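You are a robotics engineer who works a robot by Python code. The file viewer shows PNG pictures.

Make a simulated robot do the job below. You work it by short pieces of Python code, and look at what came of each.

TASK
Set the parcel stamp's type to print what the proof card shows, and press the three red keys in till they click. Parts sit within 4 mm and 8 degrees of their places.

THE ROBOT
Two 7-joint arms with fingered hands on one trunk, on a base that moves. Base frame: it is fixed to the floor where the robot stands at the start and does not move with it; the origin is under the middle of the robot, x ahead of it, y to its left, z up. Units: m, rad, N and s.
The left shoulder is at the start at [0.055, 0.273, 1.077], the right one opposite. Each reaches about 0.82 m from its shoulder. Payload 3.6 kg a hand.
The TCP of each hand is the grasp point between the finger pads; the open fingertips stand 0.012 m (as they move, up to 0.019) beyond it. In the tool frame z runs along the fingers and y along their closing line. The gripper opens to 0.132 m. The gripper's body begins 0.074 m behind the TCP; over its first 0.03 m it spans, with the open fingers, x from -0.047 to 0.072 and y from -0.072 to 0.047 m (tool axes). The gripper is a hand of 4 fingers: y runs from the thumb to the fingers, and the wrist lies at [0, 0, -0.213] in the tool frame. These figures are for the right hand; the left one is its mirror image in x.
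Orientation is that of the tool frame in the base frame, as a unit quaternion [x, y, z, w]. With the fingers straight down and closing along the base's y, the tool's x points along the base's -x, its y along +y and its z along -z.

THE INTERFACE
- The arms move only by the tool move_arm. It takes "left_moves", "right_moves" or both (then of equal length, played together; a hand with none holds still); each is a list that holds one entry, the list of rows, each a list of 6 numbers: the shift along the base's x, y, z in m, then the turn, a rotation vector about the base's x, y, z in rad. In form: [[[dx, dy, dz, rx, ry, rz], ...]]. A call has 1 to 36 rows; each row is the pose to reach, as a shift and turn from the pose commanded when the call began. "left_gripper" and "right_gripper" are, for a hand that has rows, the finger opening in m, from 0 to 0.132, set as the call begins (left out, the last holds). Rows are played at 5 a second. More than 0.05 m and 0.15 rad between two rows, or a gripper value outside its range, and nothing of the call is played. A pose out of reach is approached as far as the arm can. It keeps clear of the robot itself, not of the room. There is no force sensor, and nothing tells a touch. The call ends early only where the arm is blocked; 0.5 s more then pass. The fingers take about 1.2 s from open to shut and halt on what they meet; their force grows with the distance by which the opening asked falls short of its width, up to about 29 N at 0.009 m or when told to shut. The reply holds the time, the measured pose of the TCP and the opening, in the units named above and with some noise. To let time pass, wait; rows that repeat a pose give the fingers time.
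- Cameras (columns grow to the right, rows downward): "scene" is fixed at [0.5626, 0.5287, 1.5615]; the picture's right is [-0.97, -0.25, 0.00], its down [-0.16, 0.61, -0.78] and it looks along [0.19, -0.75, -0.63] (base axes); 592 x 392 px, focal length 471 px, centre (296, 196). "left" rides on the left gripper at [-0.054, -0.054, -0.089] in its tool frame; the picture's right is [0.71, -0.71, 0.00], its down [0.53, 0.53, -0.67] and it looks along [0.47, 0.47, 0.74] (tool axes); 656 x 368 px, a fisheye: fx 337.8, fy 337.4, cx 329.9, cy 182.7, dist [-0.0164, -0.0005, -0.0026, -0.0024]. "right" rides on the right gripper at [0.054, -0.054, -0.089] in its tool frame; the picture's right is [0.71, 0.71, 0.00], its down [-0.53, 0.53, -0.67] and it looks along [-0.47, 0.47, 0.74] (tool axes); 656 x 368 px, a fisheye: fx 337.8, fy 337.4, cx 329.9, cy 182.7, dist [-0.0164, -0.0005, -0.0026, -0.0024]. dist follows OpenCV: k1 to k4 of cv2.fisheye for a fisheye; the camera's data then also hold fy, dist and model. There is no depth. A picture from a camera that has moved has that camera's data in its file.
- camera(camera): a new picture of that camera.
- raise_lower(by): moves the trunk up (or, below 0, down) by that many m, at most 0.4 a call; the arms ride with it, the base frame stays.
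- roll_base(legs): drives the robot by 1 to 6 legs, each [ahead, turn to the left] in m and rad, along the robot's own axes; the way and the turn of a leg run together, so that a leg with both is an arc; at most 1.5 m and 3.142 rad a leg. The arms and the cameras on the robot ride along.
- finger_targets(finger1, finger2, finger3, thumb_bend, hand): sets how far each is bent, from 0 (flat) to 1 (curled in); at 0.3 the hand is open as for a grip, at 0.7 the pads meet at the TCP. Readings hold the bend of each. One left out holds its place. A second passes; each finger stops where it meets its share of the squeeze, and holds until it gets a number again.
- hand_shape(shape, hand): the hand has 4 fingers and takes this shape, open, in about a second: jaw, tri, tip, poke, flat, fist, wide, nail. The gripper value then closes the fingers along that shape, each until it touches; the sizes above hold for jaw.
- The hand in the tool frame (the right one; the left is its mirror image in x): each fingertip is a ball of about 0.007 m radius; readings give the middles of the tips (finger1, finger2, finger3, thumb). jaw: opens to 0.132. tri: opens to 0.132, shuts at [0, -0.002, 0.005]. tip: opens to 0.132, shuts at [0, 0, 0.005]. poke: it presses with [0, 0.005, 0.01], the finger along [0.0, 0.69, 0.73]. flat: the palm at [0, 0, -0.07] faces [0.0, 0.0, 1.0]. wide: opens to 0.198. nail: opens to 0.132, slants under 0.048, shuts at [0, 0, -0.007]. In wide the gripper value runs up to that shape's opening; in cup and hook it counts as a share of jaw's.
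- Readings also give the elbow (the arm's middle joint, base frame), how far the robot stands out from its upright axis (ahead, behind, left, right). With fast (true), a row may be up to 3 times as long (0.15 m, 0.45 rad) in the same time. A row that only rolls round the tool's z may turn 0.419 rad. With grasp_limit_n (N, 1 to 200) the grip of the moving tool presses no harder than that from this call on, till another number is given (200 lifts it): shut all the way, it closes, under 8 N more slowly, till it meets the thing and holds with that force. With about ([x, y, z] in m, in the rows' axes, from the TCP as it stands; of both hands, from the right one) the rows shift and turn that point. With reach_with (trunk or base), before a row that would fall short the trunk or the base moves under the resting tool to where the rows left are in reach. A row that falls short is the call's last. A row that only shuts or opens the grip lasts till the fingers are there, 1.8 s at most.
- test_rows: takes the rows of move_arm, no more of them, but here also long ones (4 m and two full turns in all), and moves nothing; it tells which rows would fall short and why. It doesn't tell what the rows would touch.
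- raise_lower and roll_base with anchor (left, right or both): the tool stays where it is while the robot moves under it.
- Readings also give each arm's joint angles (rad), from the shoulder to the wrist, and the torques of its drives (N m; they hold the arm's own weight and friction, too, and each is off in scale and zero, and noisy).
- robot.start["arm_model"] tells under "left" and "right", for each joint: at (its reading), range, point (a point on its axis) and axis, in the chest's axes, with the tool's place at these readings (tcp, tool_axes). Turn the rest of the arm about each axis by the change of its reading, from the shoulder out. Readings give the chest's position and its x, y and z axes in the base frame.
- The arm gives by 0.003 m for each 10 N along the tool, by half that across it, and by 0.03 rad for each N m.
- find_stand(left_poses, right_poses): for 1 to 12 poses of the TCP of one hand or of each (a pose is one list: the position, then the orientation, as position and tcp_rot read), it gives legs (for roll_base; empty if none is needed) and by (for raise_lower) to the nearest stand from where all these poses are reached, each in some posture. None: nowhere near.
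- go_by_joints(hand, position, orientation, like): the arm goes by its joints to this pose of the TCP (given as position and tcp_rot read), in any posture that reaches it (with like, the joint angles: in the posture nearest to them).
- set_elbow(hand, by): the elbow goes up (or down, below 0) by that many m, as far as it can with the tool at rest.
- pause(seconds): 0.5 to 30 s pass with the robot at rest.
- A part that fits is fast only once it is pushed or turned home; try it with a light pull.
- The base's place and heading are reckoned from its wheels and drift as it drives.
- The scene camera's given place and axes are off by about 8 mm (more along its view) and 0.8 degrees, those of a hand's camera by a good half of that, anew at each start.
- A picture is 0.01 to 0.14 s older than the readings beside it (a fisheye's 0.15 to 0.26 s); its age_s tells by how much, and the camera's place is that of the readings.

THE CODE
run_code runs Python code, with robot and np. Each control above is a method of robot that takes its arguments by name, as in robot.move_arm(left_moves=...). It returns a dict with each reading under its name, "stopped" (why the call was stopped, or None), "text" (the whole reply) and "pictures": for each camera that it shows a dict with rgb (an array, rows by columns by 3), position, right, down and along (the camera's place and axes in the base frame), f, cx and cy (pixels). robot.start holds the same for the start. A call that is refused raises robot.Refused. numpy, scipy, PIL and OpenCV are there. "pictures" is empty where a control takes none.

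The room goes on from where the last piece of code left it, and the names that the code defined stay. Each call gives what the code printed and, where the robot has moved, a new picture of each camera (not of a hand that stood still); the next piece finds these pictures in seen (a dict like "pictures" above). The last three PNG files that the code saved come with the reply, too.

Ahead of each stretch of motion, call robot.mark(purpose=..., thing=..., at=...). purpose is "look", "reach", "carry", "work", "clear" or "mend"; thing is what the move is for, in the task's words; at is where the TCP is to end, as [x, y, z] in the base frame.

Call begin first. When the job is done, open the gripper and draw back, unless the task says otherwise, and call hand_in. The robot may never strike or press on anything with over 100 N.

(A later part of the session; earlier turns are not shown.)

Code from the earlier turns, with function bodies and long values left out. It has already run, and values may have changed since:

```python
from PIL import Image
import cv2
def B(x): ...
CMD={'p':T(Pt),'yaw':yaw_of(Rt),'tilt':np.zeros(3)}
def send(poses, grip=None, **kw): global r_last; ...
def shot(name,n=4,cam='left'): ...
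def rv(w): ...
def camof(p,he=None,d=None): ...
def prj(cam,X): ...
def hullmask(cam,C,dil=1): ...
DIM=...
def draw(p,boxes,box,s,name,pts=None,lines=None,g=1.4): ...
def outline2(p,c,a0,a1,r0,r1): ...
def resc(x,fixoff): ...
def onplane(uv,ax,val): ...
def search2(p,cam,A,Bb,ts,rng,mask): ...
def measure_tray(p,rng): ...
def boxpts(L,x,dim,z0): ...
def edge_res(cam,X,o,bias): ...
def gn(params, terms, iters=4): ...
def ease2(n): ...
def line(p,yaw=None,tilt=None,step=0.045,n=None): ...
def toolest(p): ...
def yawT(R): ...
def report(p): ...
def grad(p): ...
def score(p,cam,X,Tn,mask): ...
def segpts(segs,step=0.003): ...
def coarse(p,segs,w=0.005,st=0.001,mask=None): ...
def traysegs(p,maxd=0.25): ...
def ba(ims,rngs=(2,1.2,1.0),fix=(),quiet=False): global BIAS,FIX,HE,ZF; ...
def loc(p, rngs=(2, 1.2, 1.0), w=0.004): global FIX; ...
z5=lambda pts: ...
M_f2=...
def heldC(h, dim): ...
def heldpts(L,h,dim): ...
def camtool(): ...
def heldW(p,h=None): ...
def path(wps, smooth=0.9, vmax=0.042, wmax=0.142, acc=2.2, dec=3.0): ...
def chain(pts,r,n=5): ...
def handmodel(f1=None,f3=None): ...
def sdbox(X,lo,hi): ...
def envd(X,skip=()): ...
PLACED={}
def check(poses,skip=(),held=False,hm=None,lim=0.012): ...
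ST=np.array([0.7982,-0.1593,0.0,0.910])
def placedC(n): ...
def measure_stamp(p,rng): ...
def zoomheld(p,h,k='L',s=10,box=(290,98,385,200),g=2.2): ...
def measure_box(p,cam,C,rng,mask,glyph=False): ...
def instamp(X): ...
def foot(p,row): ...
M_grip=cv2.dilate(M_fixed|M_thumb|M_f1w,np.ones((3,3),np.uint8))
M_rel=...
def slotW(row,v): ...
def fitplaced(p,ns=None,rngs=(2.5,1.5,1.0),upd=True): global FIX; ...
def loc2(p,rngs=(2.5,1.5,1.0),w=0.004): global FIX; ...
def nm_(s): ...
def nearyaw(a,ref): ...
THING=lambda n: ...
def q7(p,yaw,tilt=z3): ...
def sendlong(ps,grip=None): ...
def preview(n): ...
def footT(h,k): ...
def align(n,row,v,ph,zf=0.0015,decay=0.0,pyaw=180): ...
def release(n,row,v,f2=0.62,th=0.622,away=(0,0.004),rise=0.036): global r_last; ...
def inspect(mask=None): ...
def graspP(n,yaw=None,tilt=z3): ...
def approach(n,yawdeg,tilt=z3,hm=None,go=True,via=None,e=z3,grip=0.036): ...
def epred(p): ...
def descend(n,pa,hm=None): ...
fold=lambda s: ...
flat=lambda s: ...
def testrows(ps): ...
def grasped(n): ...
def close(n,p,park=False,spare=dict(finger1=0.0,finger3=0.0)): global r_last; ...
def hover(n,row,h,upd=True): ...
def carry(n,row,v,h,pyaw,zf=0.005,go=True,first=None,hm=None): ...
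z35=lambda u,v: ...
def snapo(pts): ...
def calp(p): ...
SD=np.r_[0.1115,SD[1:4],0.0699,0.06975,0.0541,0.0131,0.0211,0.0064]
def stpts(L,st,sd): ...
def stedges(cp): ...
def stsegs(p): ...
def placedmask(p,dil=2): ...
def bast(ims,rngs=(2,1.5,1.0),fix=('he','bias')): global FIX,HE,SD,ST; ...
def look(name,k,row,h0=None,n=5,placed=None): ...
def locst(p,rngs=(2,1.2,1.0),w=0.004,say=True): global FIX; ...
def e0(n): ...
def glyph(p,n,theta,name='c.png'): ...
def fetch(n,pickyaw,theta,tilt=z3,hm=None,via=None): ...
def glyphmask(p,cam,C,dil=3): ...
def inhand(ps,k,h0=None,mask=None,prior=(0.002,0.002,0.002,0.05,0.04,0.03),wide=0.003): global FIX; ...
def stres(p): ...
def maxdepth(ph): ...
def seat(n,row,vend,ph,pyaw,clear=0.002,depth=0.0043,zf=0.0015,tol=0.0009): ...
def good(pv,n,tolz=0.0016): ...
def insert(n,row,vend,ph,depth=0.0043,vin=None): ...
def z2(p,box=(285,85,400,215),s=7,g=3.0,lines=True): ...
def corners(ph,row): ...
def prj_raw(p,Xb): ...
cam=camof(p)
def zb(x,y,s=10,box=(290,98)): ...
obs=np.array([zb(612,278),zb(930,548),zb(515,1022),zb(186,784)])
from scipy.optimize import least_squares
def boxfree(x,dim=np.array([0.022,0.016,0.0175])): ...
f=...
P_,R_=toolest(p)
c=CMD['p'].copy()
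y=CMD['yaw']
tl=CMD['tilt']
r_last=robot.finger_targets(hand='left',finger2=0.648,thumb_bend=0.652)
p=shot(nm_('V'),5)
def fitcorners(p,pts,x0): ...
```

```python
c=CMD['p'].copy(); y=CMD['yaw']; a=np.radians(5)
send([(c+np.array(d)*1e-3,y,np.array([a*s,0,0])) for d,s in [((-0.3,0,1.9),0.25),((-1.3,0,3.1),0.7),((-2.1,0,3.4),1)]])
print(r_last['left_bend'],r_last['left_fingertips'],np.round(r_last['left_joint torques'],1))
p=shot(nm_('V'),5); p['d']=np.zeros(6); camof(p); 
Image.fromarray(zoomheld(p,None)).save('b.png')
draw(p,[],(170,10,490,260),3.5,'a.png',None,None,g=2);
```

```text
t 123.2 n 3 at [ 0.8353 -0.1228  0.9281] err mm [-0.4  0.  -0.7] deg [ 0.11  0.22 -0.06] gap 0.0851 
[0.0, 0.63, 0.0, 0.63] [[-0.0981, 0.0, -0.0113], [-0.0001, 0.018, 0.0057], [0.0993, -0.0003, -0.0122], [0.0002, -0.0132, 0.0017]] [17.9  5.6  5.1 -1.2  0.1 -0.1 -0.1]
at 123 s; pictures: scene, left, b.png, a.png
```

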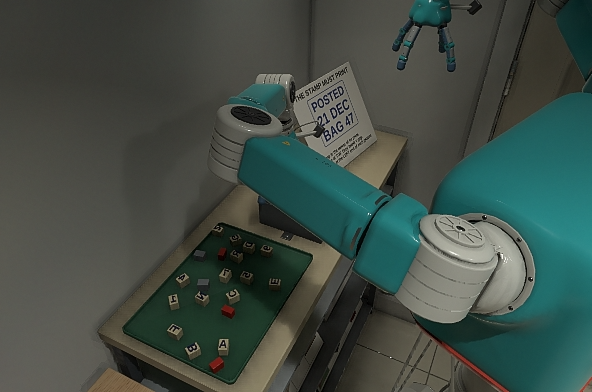

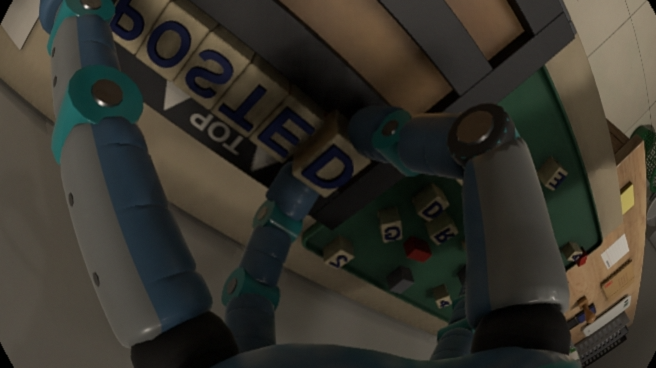

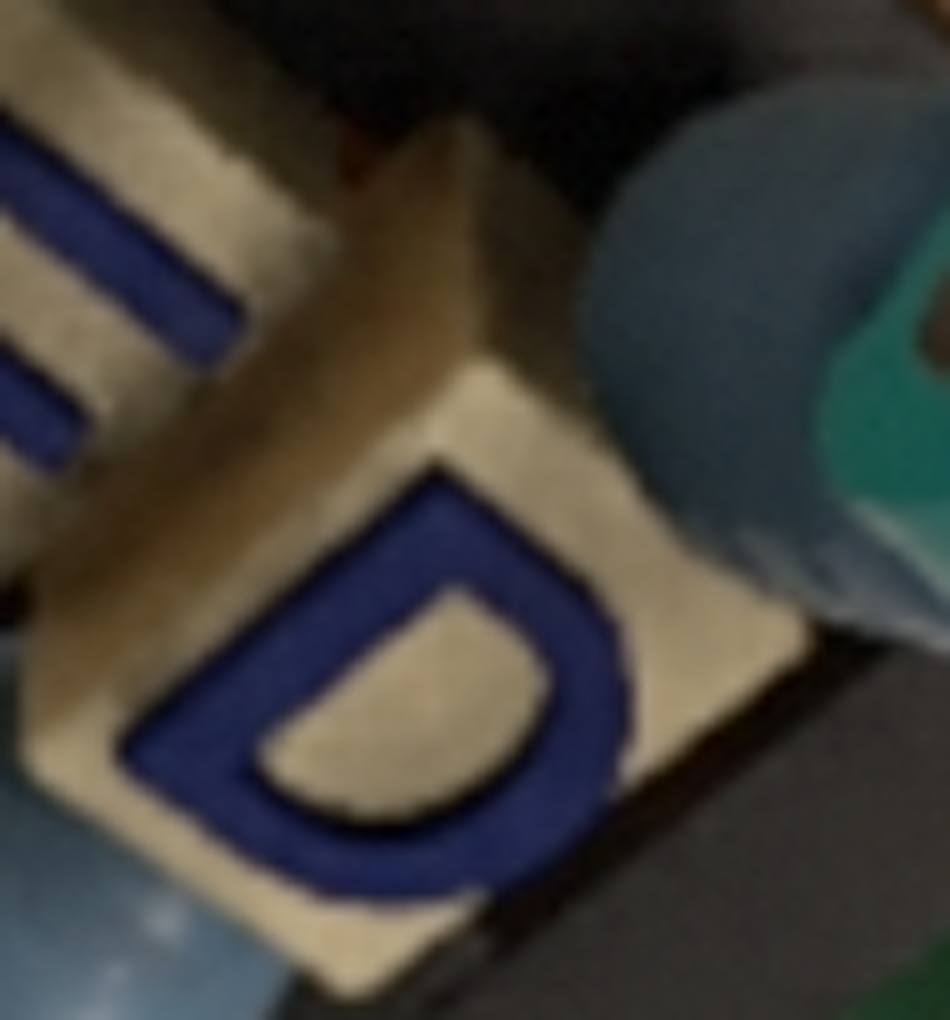

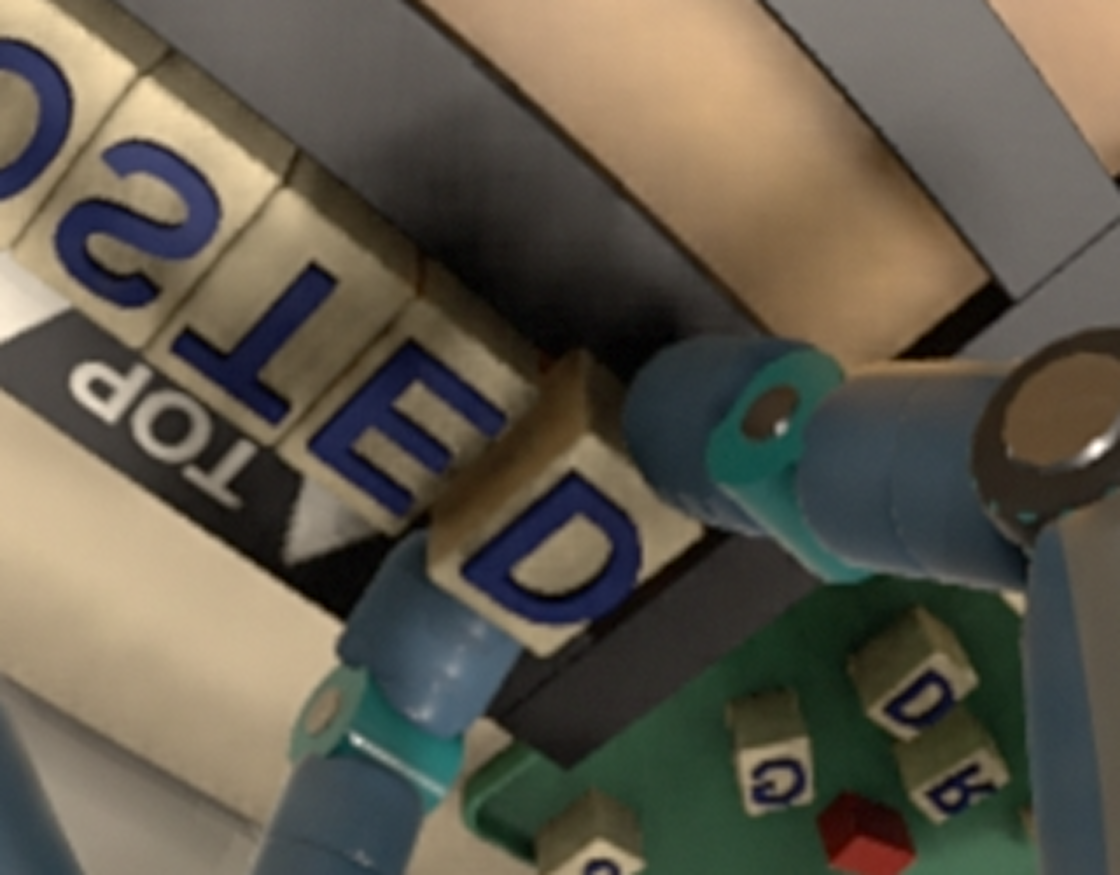

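```python
ph=hover('Db',1,np.array([-0.0003,0.003,0.0005,-0.07,0,0]))
print(corners(ph,1))
def dyof(p):
    tp=np.array(p['read']['left_fingertips'])[[1,3]]; h=p['h']; ax=rv(h[3:])@[0,0,1]; zc=tp[:,2].mean(); c=h[:3]+ax*(zc-h[2])/ax[2]; return c[1]-tp[:,1].mean()
print('dy',dyof(ph)*1e3)
Image.fromarray(zoomheld(ph,ph['h'])).save('b.png')
xx=fitcorners(p,[(482,352),(820,632),(345,1012),(12,760)],[0.0,0,0.0,0,-0.0,0])
```

```text
in hand mm [-0.62  3.32 -0.49] deg [-3.78 -0.47 -0.03] sd [0.2  0.18 0.31 0.44 0.6  0.34] rms 0.22 64
loc rms 0.31 129 sd [0.04 0.06 0.06] vis-cmd [-2.65 -0.99  0.33] [ 0.01 -0.07  0.13] | cam-cmd [-0.5 -0.1  0.6] | tcp-cmd [-0.4  0.  -0.7]
foot u,v,z mm [-3.49 89.87 -0.18] yaw -0.27 lean u,v [1.15 0.46]
  T u,v,z [-0.45 56.68 -7.32] yaw 0.4 sd [0.13 0.07 0.27] rms 0.21 59
  Eb u,v,z [-0.27 73.88 -7.56] yaw 0.2 sd [0.19 0.13 0.4 ] rms 0.19 35
[[  7.35  97.69  -0.46]
 [-14.26  97.8   -0.03]
 [-14.33  82.04   0.1 ]
 [  7.28  81.94  -0.33]]
dy 1.1941166462631077
loc rms 0.3 113 sd [0.04 0.06 0.06] vis-cmd [-2.67 -0.96  0.35] [ 0.06 -0.1   0.14] | cam-cmd [-0.5 -0.1  0.6] | tcp-cmd [-0.4  0.  -0.7]
[-3.4   0.82  0.18] [ 0.5958  0.1554 -0.4487] [ 0.2  -0.49 -0.33  0.52  0.34 -0.42 -0.21  0.4 ]
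[[-14.4  81.7  17.6]
 [-14.3  97.7  17.8]
 [  7.7  97.6  17.7]
 [  7.6  81.6  17.6]
 [-14.4  81.9   0.1]
 [-14.4  97.9   0.3]
 [  7.6  97.8   0.2]
 [  7.6  81.8   0.1]]
tool [-6.5  90.68 16.91]
tips [[ 12.1  90.5   9.6]
 [-18.6  90.9  16.2]]
at 123 s; pictures: a.png, b.png
```

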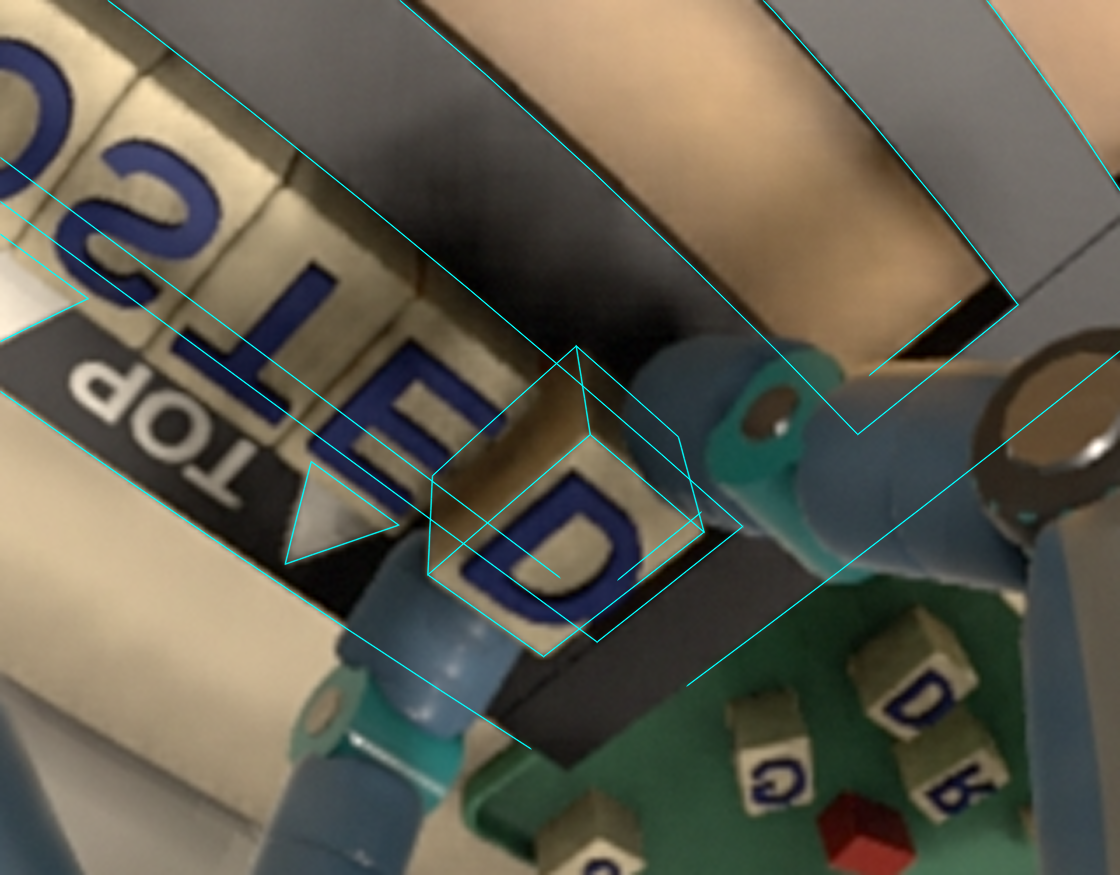

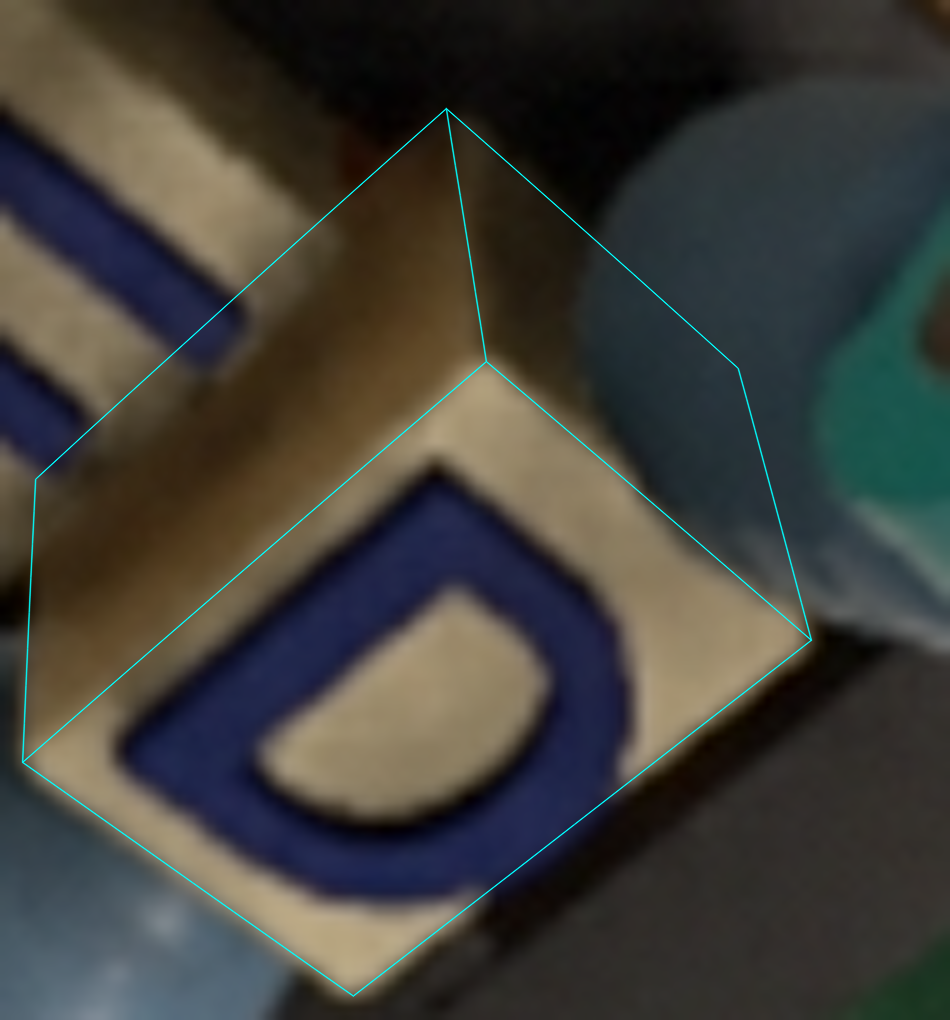

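```python
c=CMD['p'].copy(); y=CMD['yaw']
send([(c+np.array(d)*1e-3,y,np.array([np.radians(a),0,0])) for d,a in [((1.0,0.7,1.3),4),((2.2,1.2,0.9),1.5),((2.2,1.2,-0.2),-0.7),((2.1,1.2,-0.4),-1)]])
ph=hover('Db',1,ph['h']); print(r_last['left_fingertips'],'dy',dyof(ph)*1e3,np.round(r_last['left_joint torques'],1))
print(corners(ph,1))
Image.fromarray(zoomheld(ph,ph['h'])).save('b.png')
```

```text
t 124.2 n 4 at [ 0.8376 -0.1202  0.9276] err mm [-0.2  1.4 -0.8] deg [ 0.25  0.21 -0.05] gap 0.0851 
in hand mm [-0.76  3.24 -0.68] deg [-3.56 -0.67 -0.1 ] sd [0.24 0.22 0.37 0.57 0.6  0.35] rms 0.22 51
loc rms 0.25 128 sd [0.04 0.06 0.05] vis-cmd [-2.33 -1.65  1.41] [0.03 0.36 0.07] | cam-cmd [ 1.2 -0.2 -0.2] | tcp-cmd [-0.2  1.4 -0.8]
foot u,v,z mm [ 0.44 90.21  1.07] yaw -0.25 lean u,v [-4.2   0.67]
  T u,v,z [-0.71 56.62 -7.18] yaw 0.8 sd [0.17 0.07 0.3 ] rms 0.28 52
  Eb u,v,z [-0.5  73.82 -7.34] yaw -0.0 sd [0.21 0.12 0.36] rms 0.17 33
[[-0.0981, 0.0, -0.0113], [-0.0001, 0.018, 0.0057], [0.0993, -0.0003, -0.0122], [0.0002, -0.0132, 0.0017]] dy 1.1152137902994967 [17.7  5.4  5.2 -1.4 -0.1 -0.3 -0.2]
[[ 11.26  98.04   1.77]
 [-10.3   98.13   0.18]
 [-10.39  82.38   0.36]
 [ 11.17  82.29   1.95]]
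at 124 s; pictures: scene, left, a.png, b.png
```

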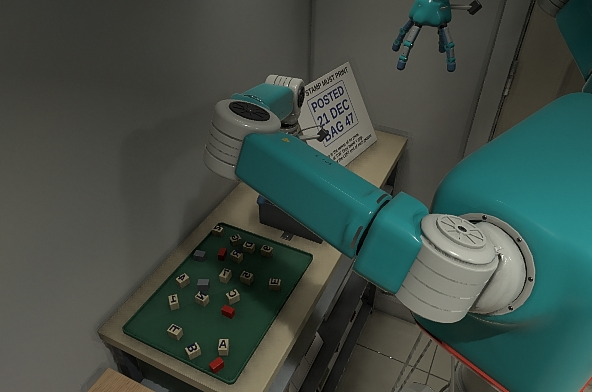

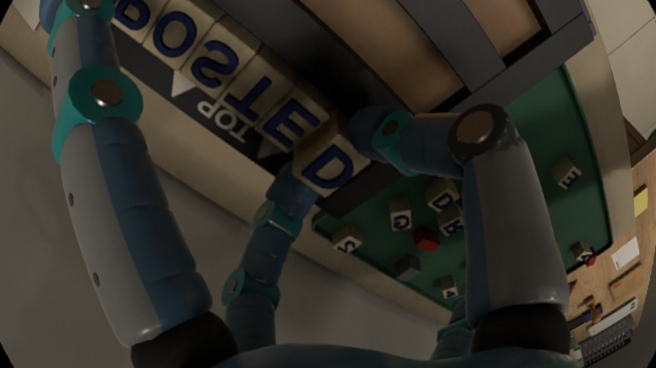

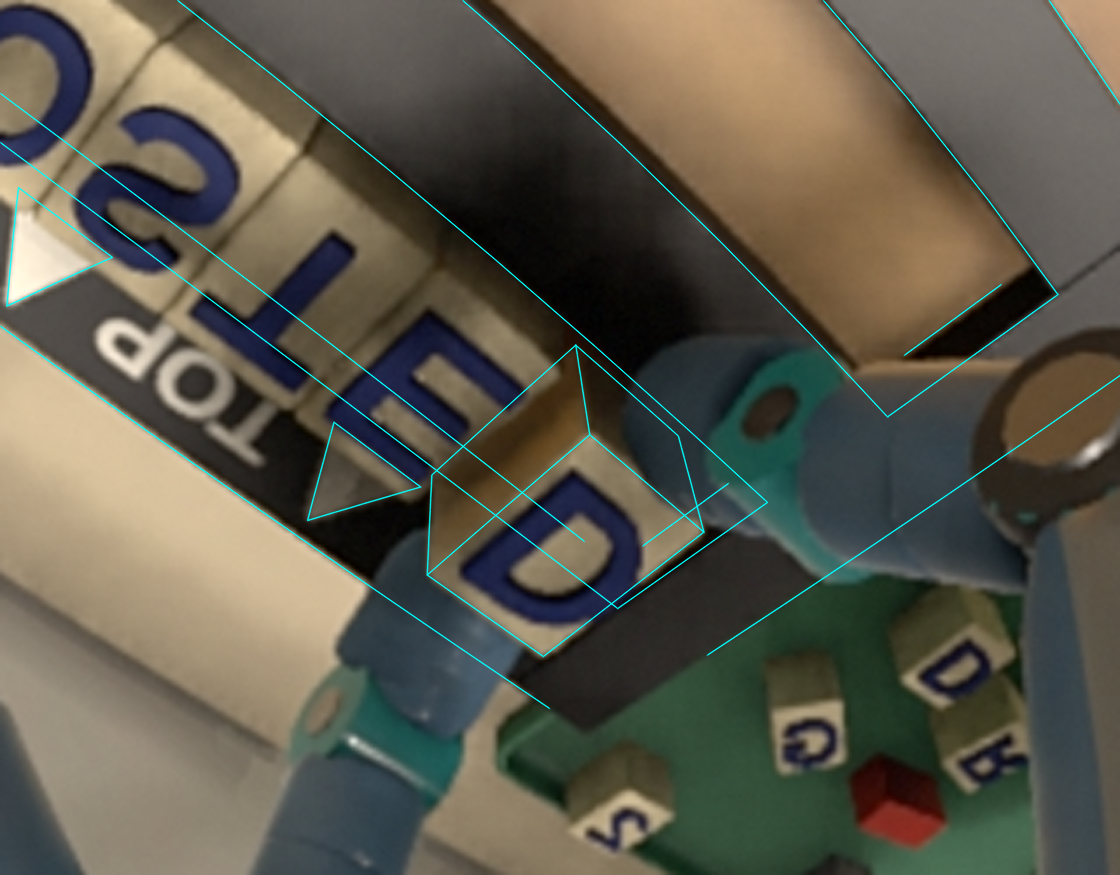

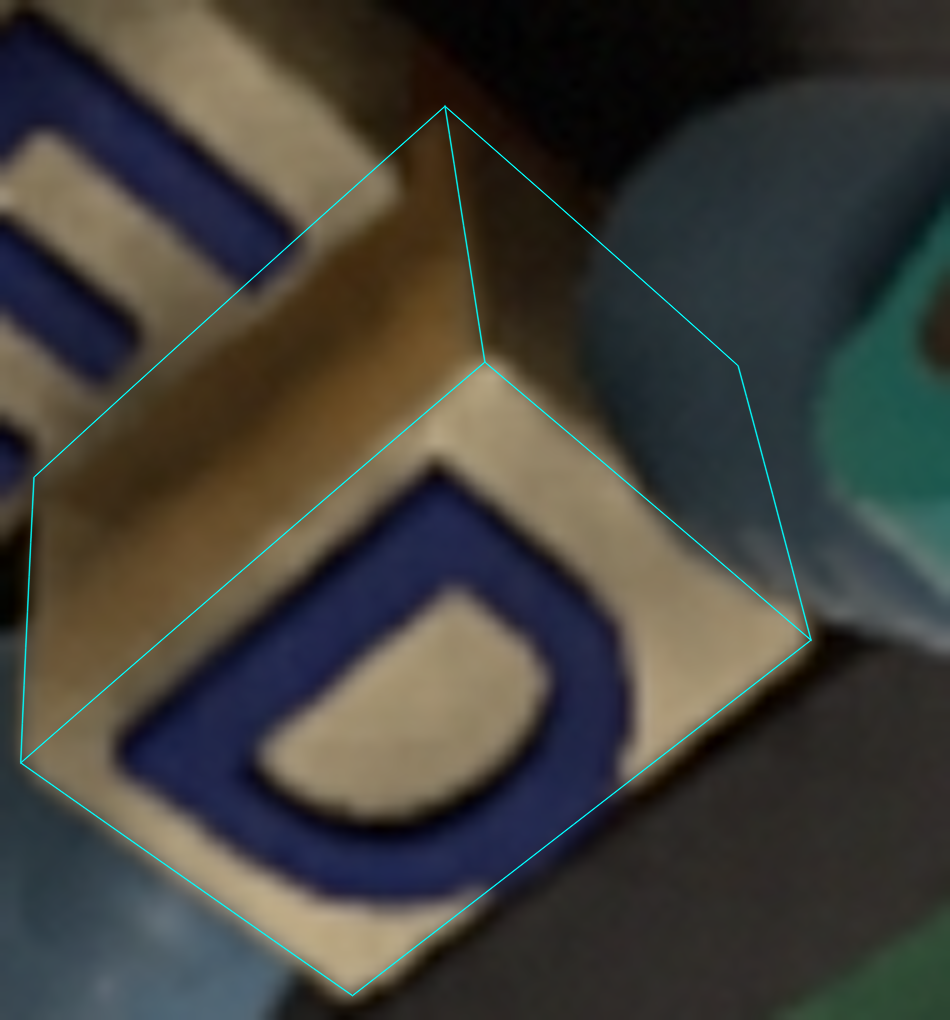

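```python
c=CMD['p'].copy(); y=CMD['yaw']; tl=CMD['tilt']
send([(c+np.array(d)*1e-3,y,tl) for d in [(-0.1,0,-1.2),(-0.8,0,-1.6),(-1.1,0,-2.4),(-1.0,0,-3.1)]])
ph=hover('Db',1,ph['h']); print(r_last['left_fingertips'],'dy',dyof(ph)*1e3,np.round(r_last['left_joint torques'],1))
print(corners(ph,1))
Image.fromarray(zoomheld(ph,ph['h'])).save('b.png')
```

```text
t 125.1 n 4 at [ 0.8363 -0.1223  0.927 ] err mm [-0.5 -0.7  1.7] deg [ 0.09  0.19 -0.05] gap 0.0851 
in hand mm [-0.48  3.73 -0.62] deg [-2.99 -0.43 -0.08] sd [0.22 0.2  0.36 0.49 0.66 0.36] rms 0.22 56
loc rms 0.3 124 sd [0.04 0.06 0.05] vis-cmd [-1.64 -1.46  2.09] [ 0.05 -0.12  0.13] | cam-cmd [1.4 0.8 1.1] | tcp-cmd [-0.5 -0.7  1.7]
foot u,v,z mm [ 0.58 90.77 -1.38] yaw -0.22 lean u,v [-4.11  0.4 ]
  T u,v,z [-0.62 56.55 -6.92] yaw 0.8 sd [0.17 0.06 0.29] rms 0.26 59
  Eb u,v,z [-0.81 73.58 -6.57] yaw -0.3 sd [0.22 0.13 0.38] rms 0.15 32
[[-0.0981, 0.0, -0.0113], [-0.0001, 0.018, 0.0057], [0.0993, -0.0003, -0.0122], [0.0002, -0.0132, 0.0017]] dy 1.560219190876462 [16.6  5.   5.4 -0.6  0.2 -0.1 -0.1]
[[ 11.4   98.6   -0.66]
 [-10.17  98.69  -2.21]
 [-10.23  82.93  -2.1 ]
 [ 11.33  82.85  -0.55]]
at 125 s; pictures: scene, a.png, b.png
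```

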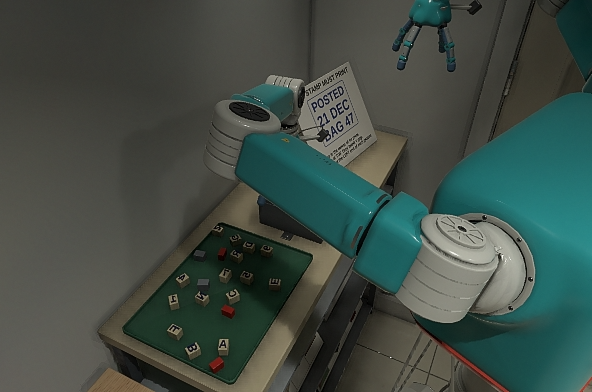

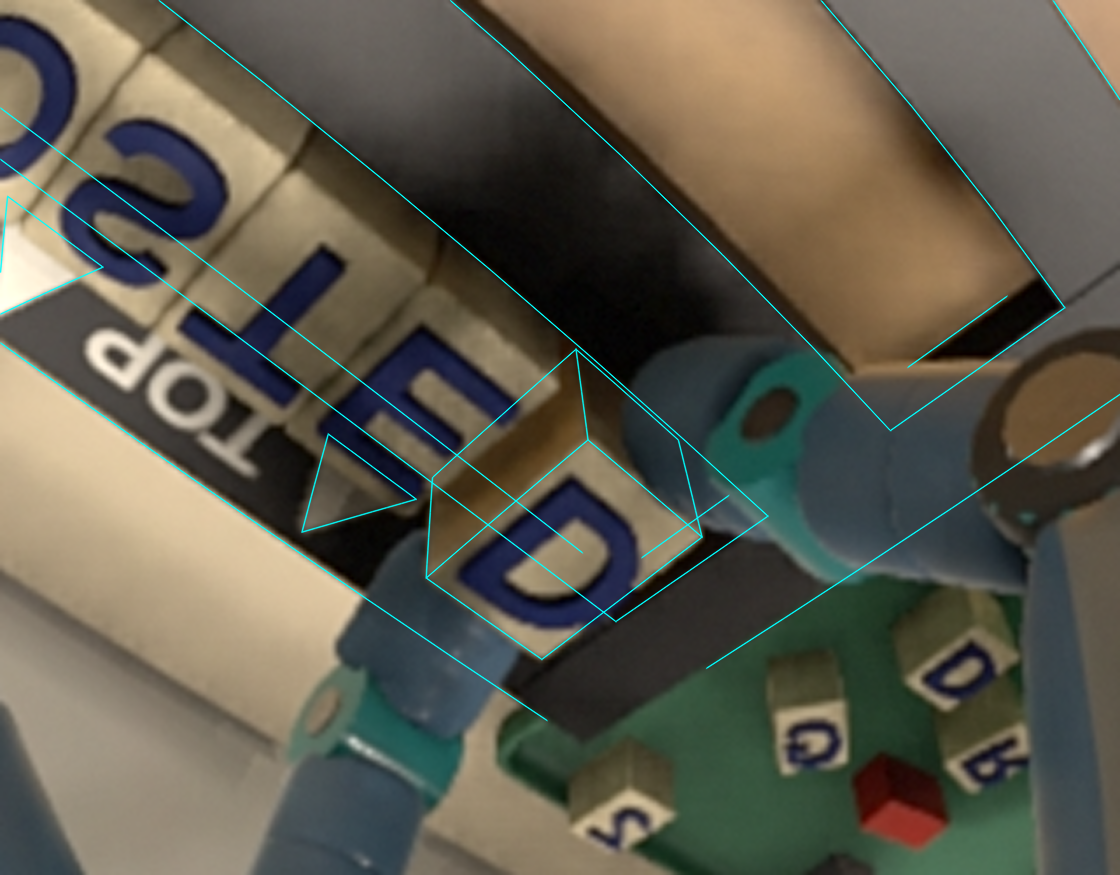

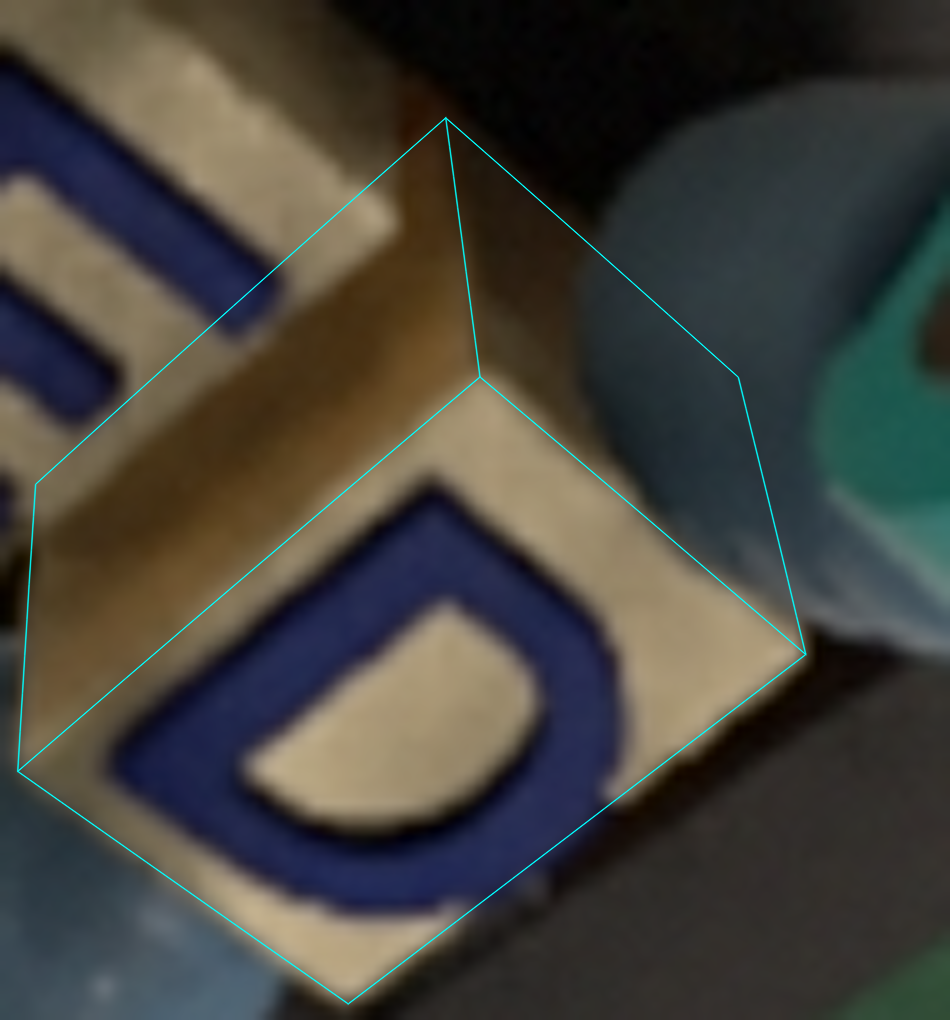

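```python
c=CMD['p'].copy(); y=CMD['yaw']
send([(c+np.array(d)*1e-3,y,np.array([np.radians(a),0,0])) for d,a in [((-1.0,0,0.9),-3),((-2.2,0,1.1),-4),((-2.5,0,1.0),-4)]])
ph=hover('Db',1,ph['h']); print(r_last['left_fingertips'],'dy',dyof(ph)*1e3,np.round(r_last['left_joint torques'],1))
print(corners(ph,1))
Image.fromarray(zoomheld(ph,ph['h'])).save('b.png')
```

```text
t 125.9 n 3 at [ 0.8346 -0.1214  0.9257] err mm [ 0.3  0.2 -0.6] deg [0.17 0.02 0.02] gap 0.085 
in hand mm [-0.86  3.77 -1.53] deg [-1.96 -1.15  0.07] sd [0.21 0.19 0.33 0.45 0.62 0.36] rms 0.24 62
loc rms 0.4 135 sd [0.03 0.07 0.05] vis-cmd [ 0.09 -1.51  0.89] [ 0.21  0.24 -0.13] | cam-cmd [ 0.6 -0.7  2. ] | tcp-cmd [ 0.3  0.2 -0.6]
foot u,v,z mm [ 0.22 90.13 -0.46] yaw -0.64 lean u,v [-5.7   0.99]
  T u,v,z [-0.7  56.52 -6.9 ] yaw 0.4 sd [0.22 0.11 0.34] rms 0.25 44
  Eb u,v,z [-0.84 73.65 -6.89] yaw -0.2 sd [0.27 0.14 0.42] rms 0.18 30
[[-0.0981, 0.0, -0.0113], [-0.0001, 0.018, 0.0057], [0.0993, -0.0003, -0.0122], [0.0002, -0.0132, 0.0017]] dy 1.5437096480383572 [16.4  4.5  5.4 -0.8  0.4 -0.3 -0.2]
[[ 11.08  97.88   0.49]
 [-10.43  98.12  -1.66]
 [-10.63  82.37  -1.41]
 [ 10.87  82.13   0.75]]
at 126 s; pictures: scene, left, a.png, b.png
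```

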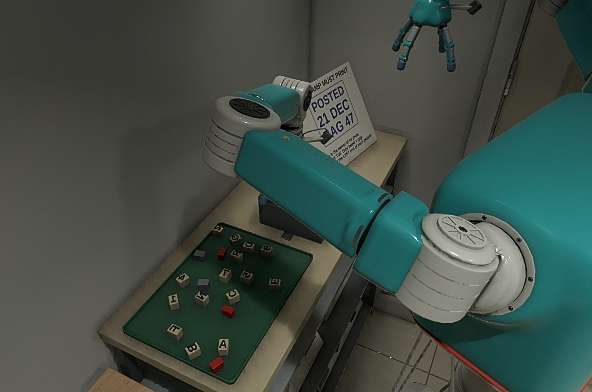

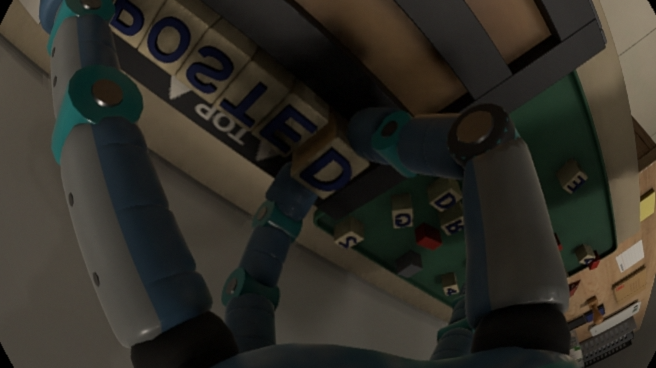

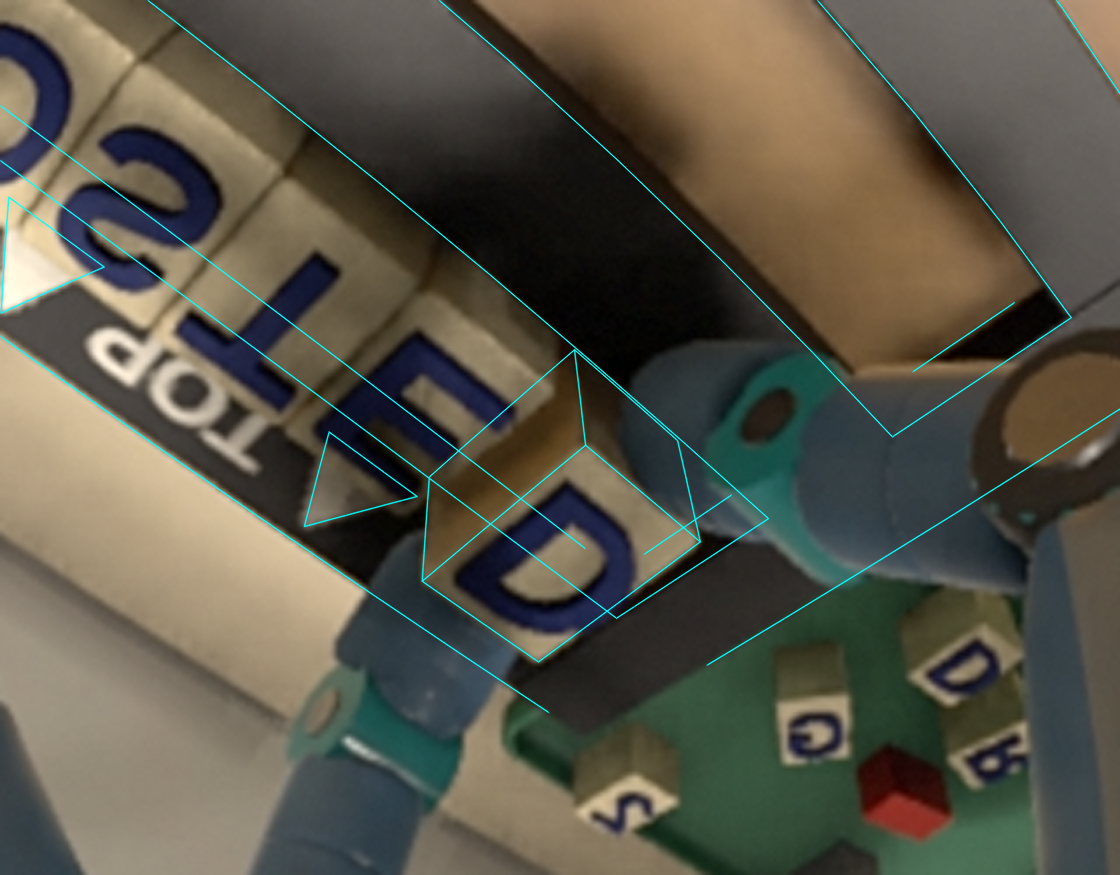

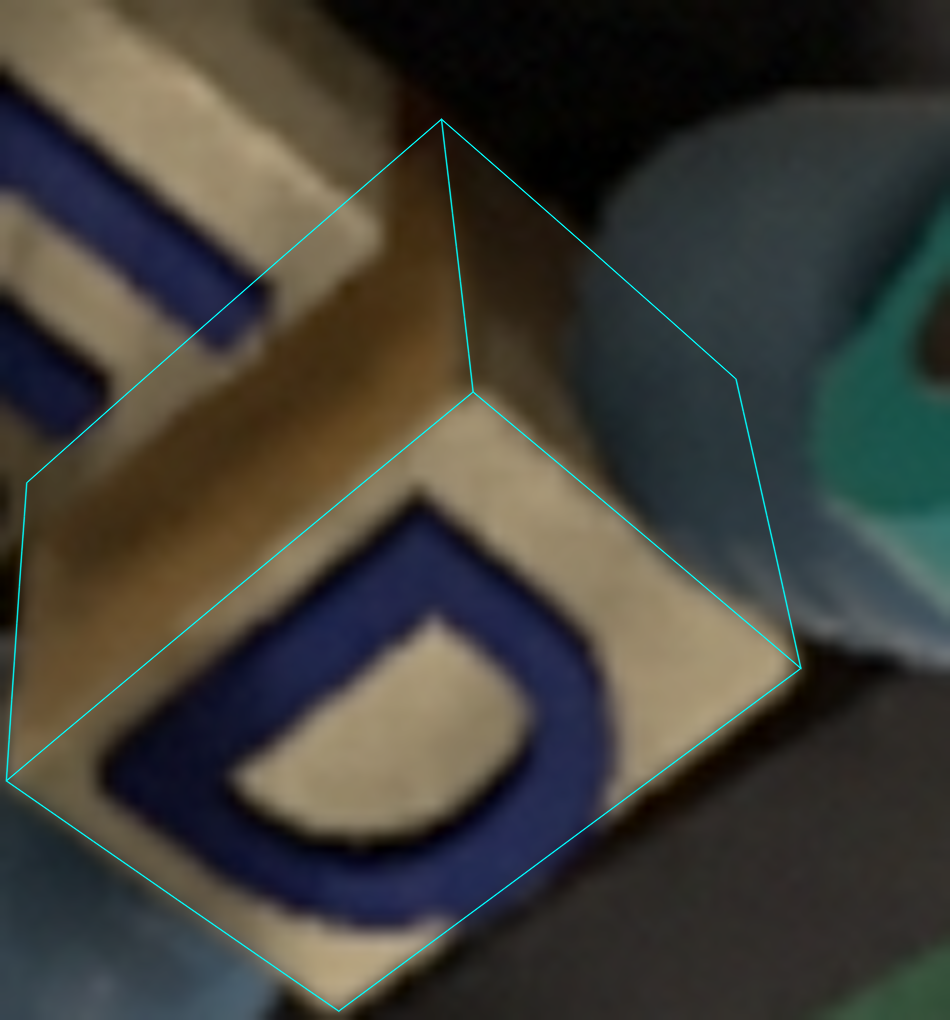

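```python
c=CMD['p'].copy(); y=CMD['yaw']; tl=CMD['tilt']
send([(c+np.array(d)*1e-3,y,tl) for d in [(0.7,0,-0.5),(1.2,0,-1.6),(1.3,0,-2.3)]])
ph=hover('Db',1,ph['h']); print(r_last['left_fingertips'],'dy',dyof(ph)*1e3,np.round(r_last['left_joint torques'],1))
print(corners(ph,1))
Image.fromarray(zoomheld(ph,None)).save('b.png')
```

```text
t 126.7 n 3 at [ 0.8342 -0.1219  0.9253] err mm [-1.4 -0.3  1.3] deg [0.17 0.02 0.02] gap 0.0848 
in hand mm [-0.21  4.86 -2.3 ] deg [ 1.78 -2.04  0.61] sd [0.24 0.21 0.36 0.44 0.62 0.39] rms 0.22 58
loc rms 0.39 136 sd [0.03 0.07 0.05] vis-cmd [-0.7  -2.4   1.36] [ 0.26  0.06 -0.04] | cam-cmd [-0.9 -0.7  0.9] | tcp-cmd [-1.4 -0.3  1.3]
foot u,v,z mm [ 0.7  89.65 -1.51] yaw -1.13 lean u,v [-2.12  1.78]
  T u,v,z [-0.29 56.57 -6.94] yaw 0.3 sd [0.2  0.08 0.29] rms 0.27 55
  Eb u,v,z [-0.67 73.55 -6.78] yaw 0.3 sd [0.27 0.15 0.41] rms 0.21 29
[[-0.0981, 0.0, -0.0113], [0.0, 0.0189, 0.006], [0.0993, -0.0003, -0.0122], [0.0001, -0.0119, 0.0003]] dy 1.1857516931801049 [14.8  4.1  4.8  0.2  0.4 -0.4 -0.2]
[[ 11.66  97.3   -1.34]
 [ -9.94  97.73  -2.15]
 [-10.27  81.99  -1.67]
 [ 11.33  81.56  -0.86]]
at 127 s; pictures: scene, a.png, b.png
```

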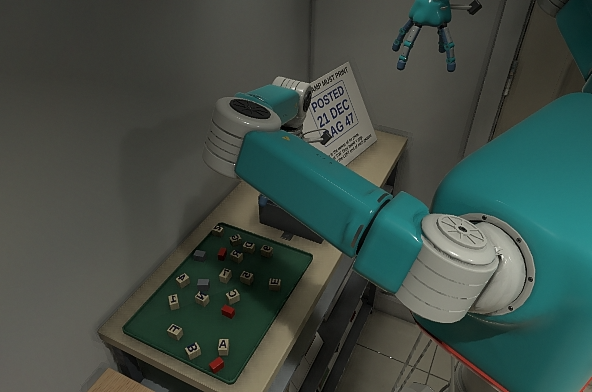

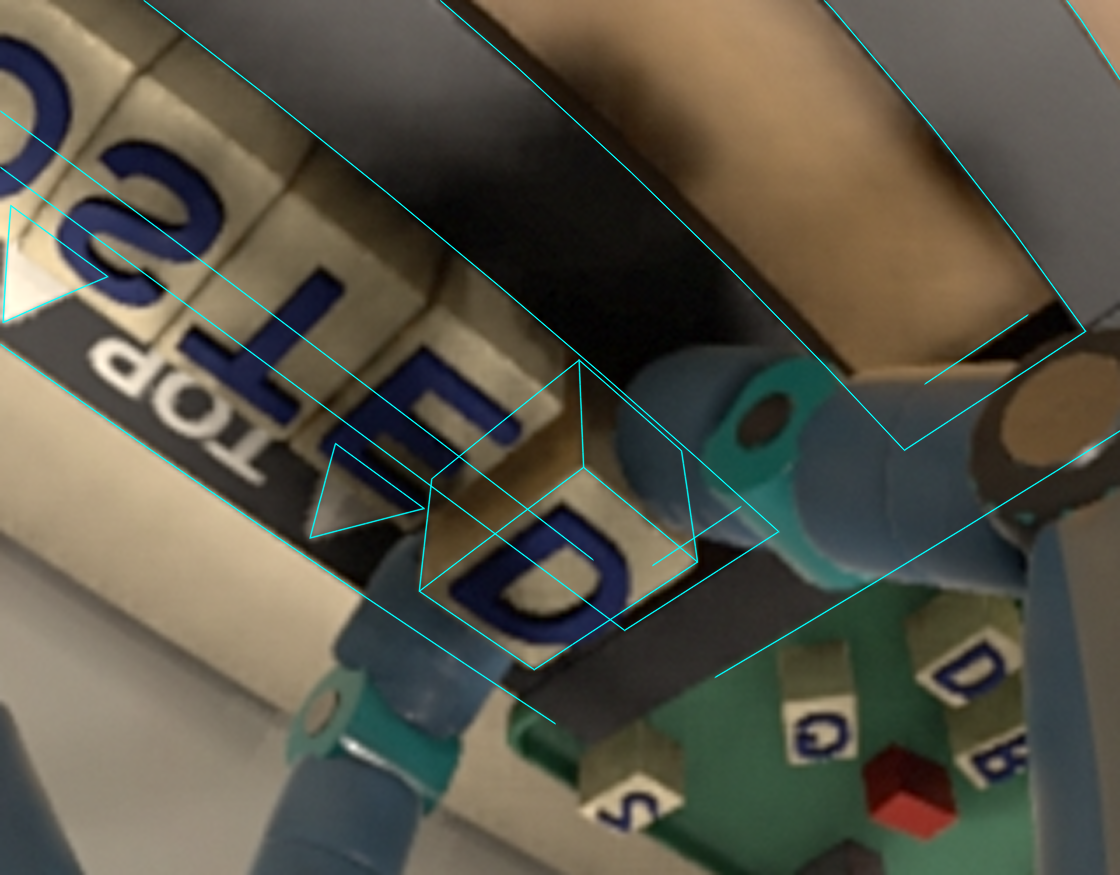

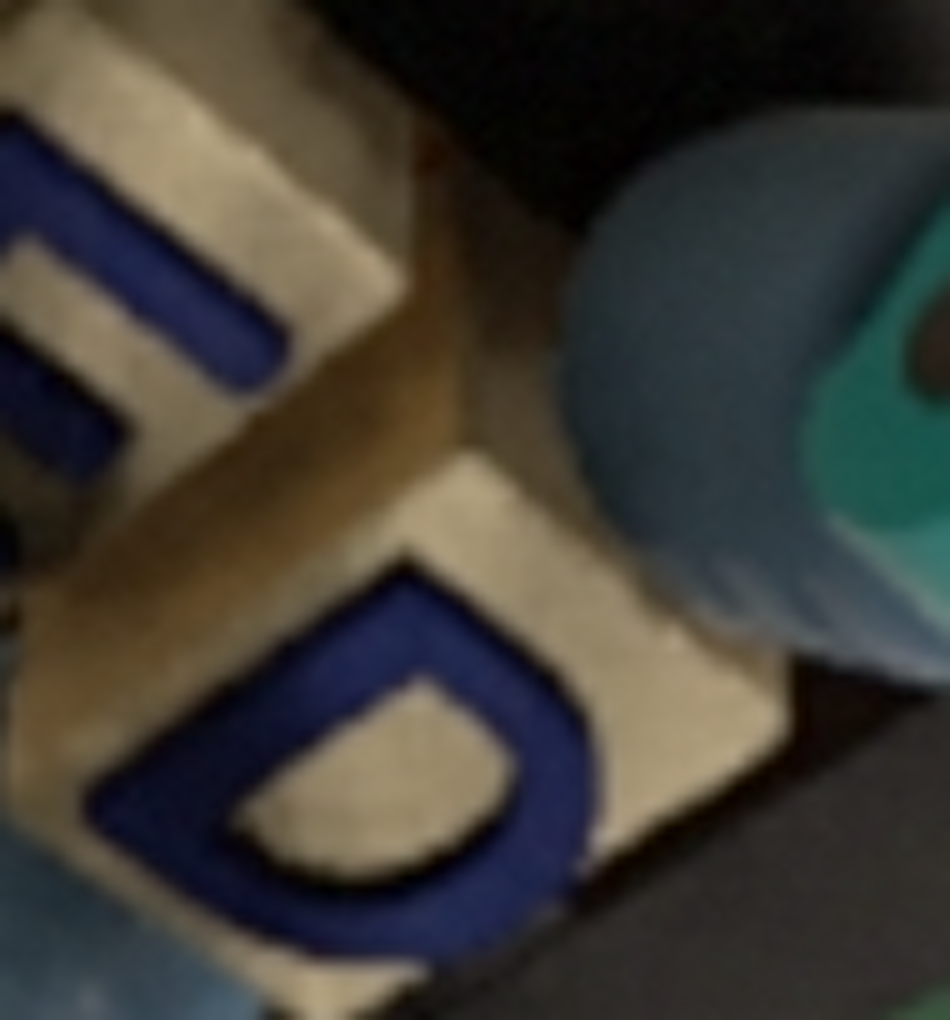

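```python
pz=shot(nm_('Z'),40); pz['d']=ph['d'].copy(); camof(pz)
def bright(p,box,s,lo,hi,name,gam=0.7):
    im=cv2.resize(p['avg'][box[1]:box[3],box[0]:box[2]],None,fx=s,fy=s,interpolation=cv2.INTER_CUBIC)
    im=(255*np.clip((im-lo)/(hi-lo),0,1)**gam).astype(np.uint8); Image.fromarray(im).save(name); return im
bright(pz,(312,92,362,150),18,0,55,'a.png')
bright(pz,(380,0,656,190),4,0,110,'b.png');
```

```text
at 127 s; pictures: a.png, b.png
```

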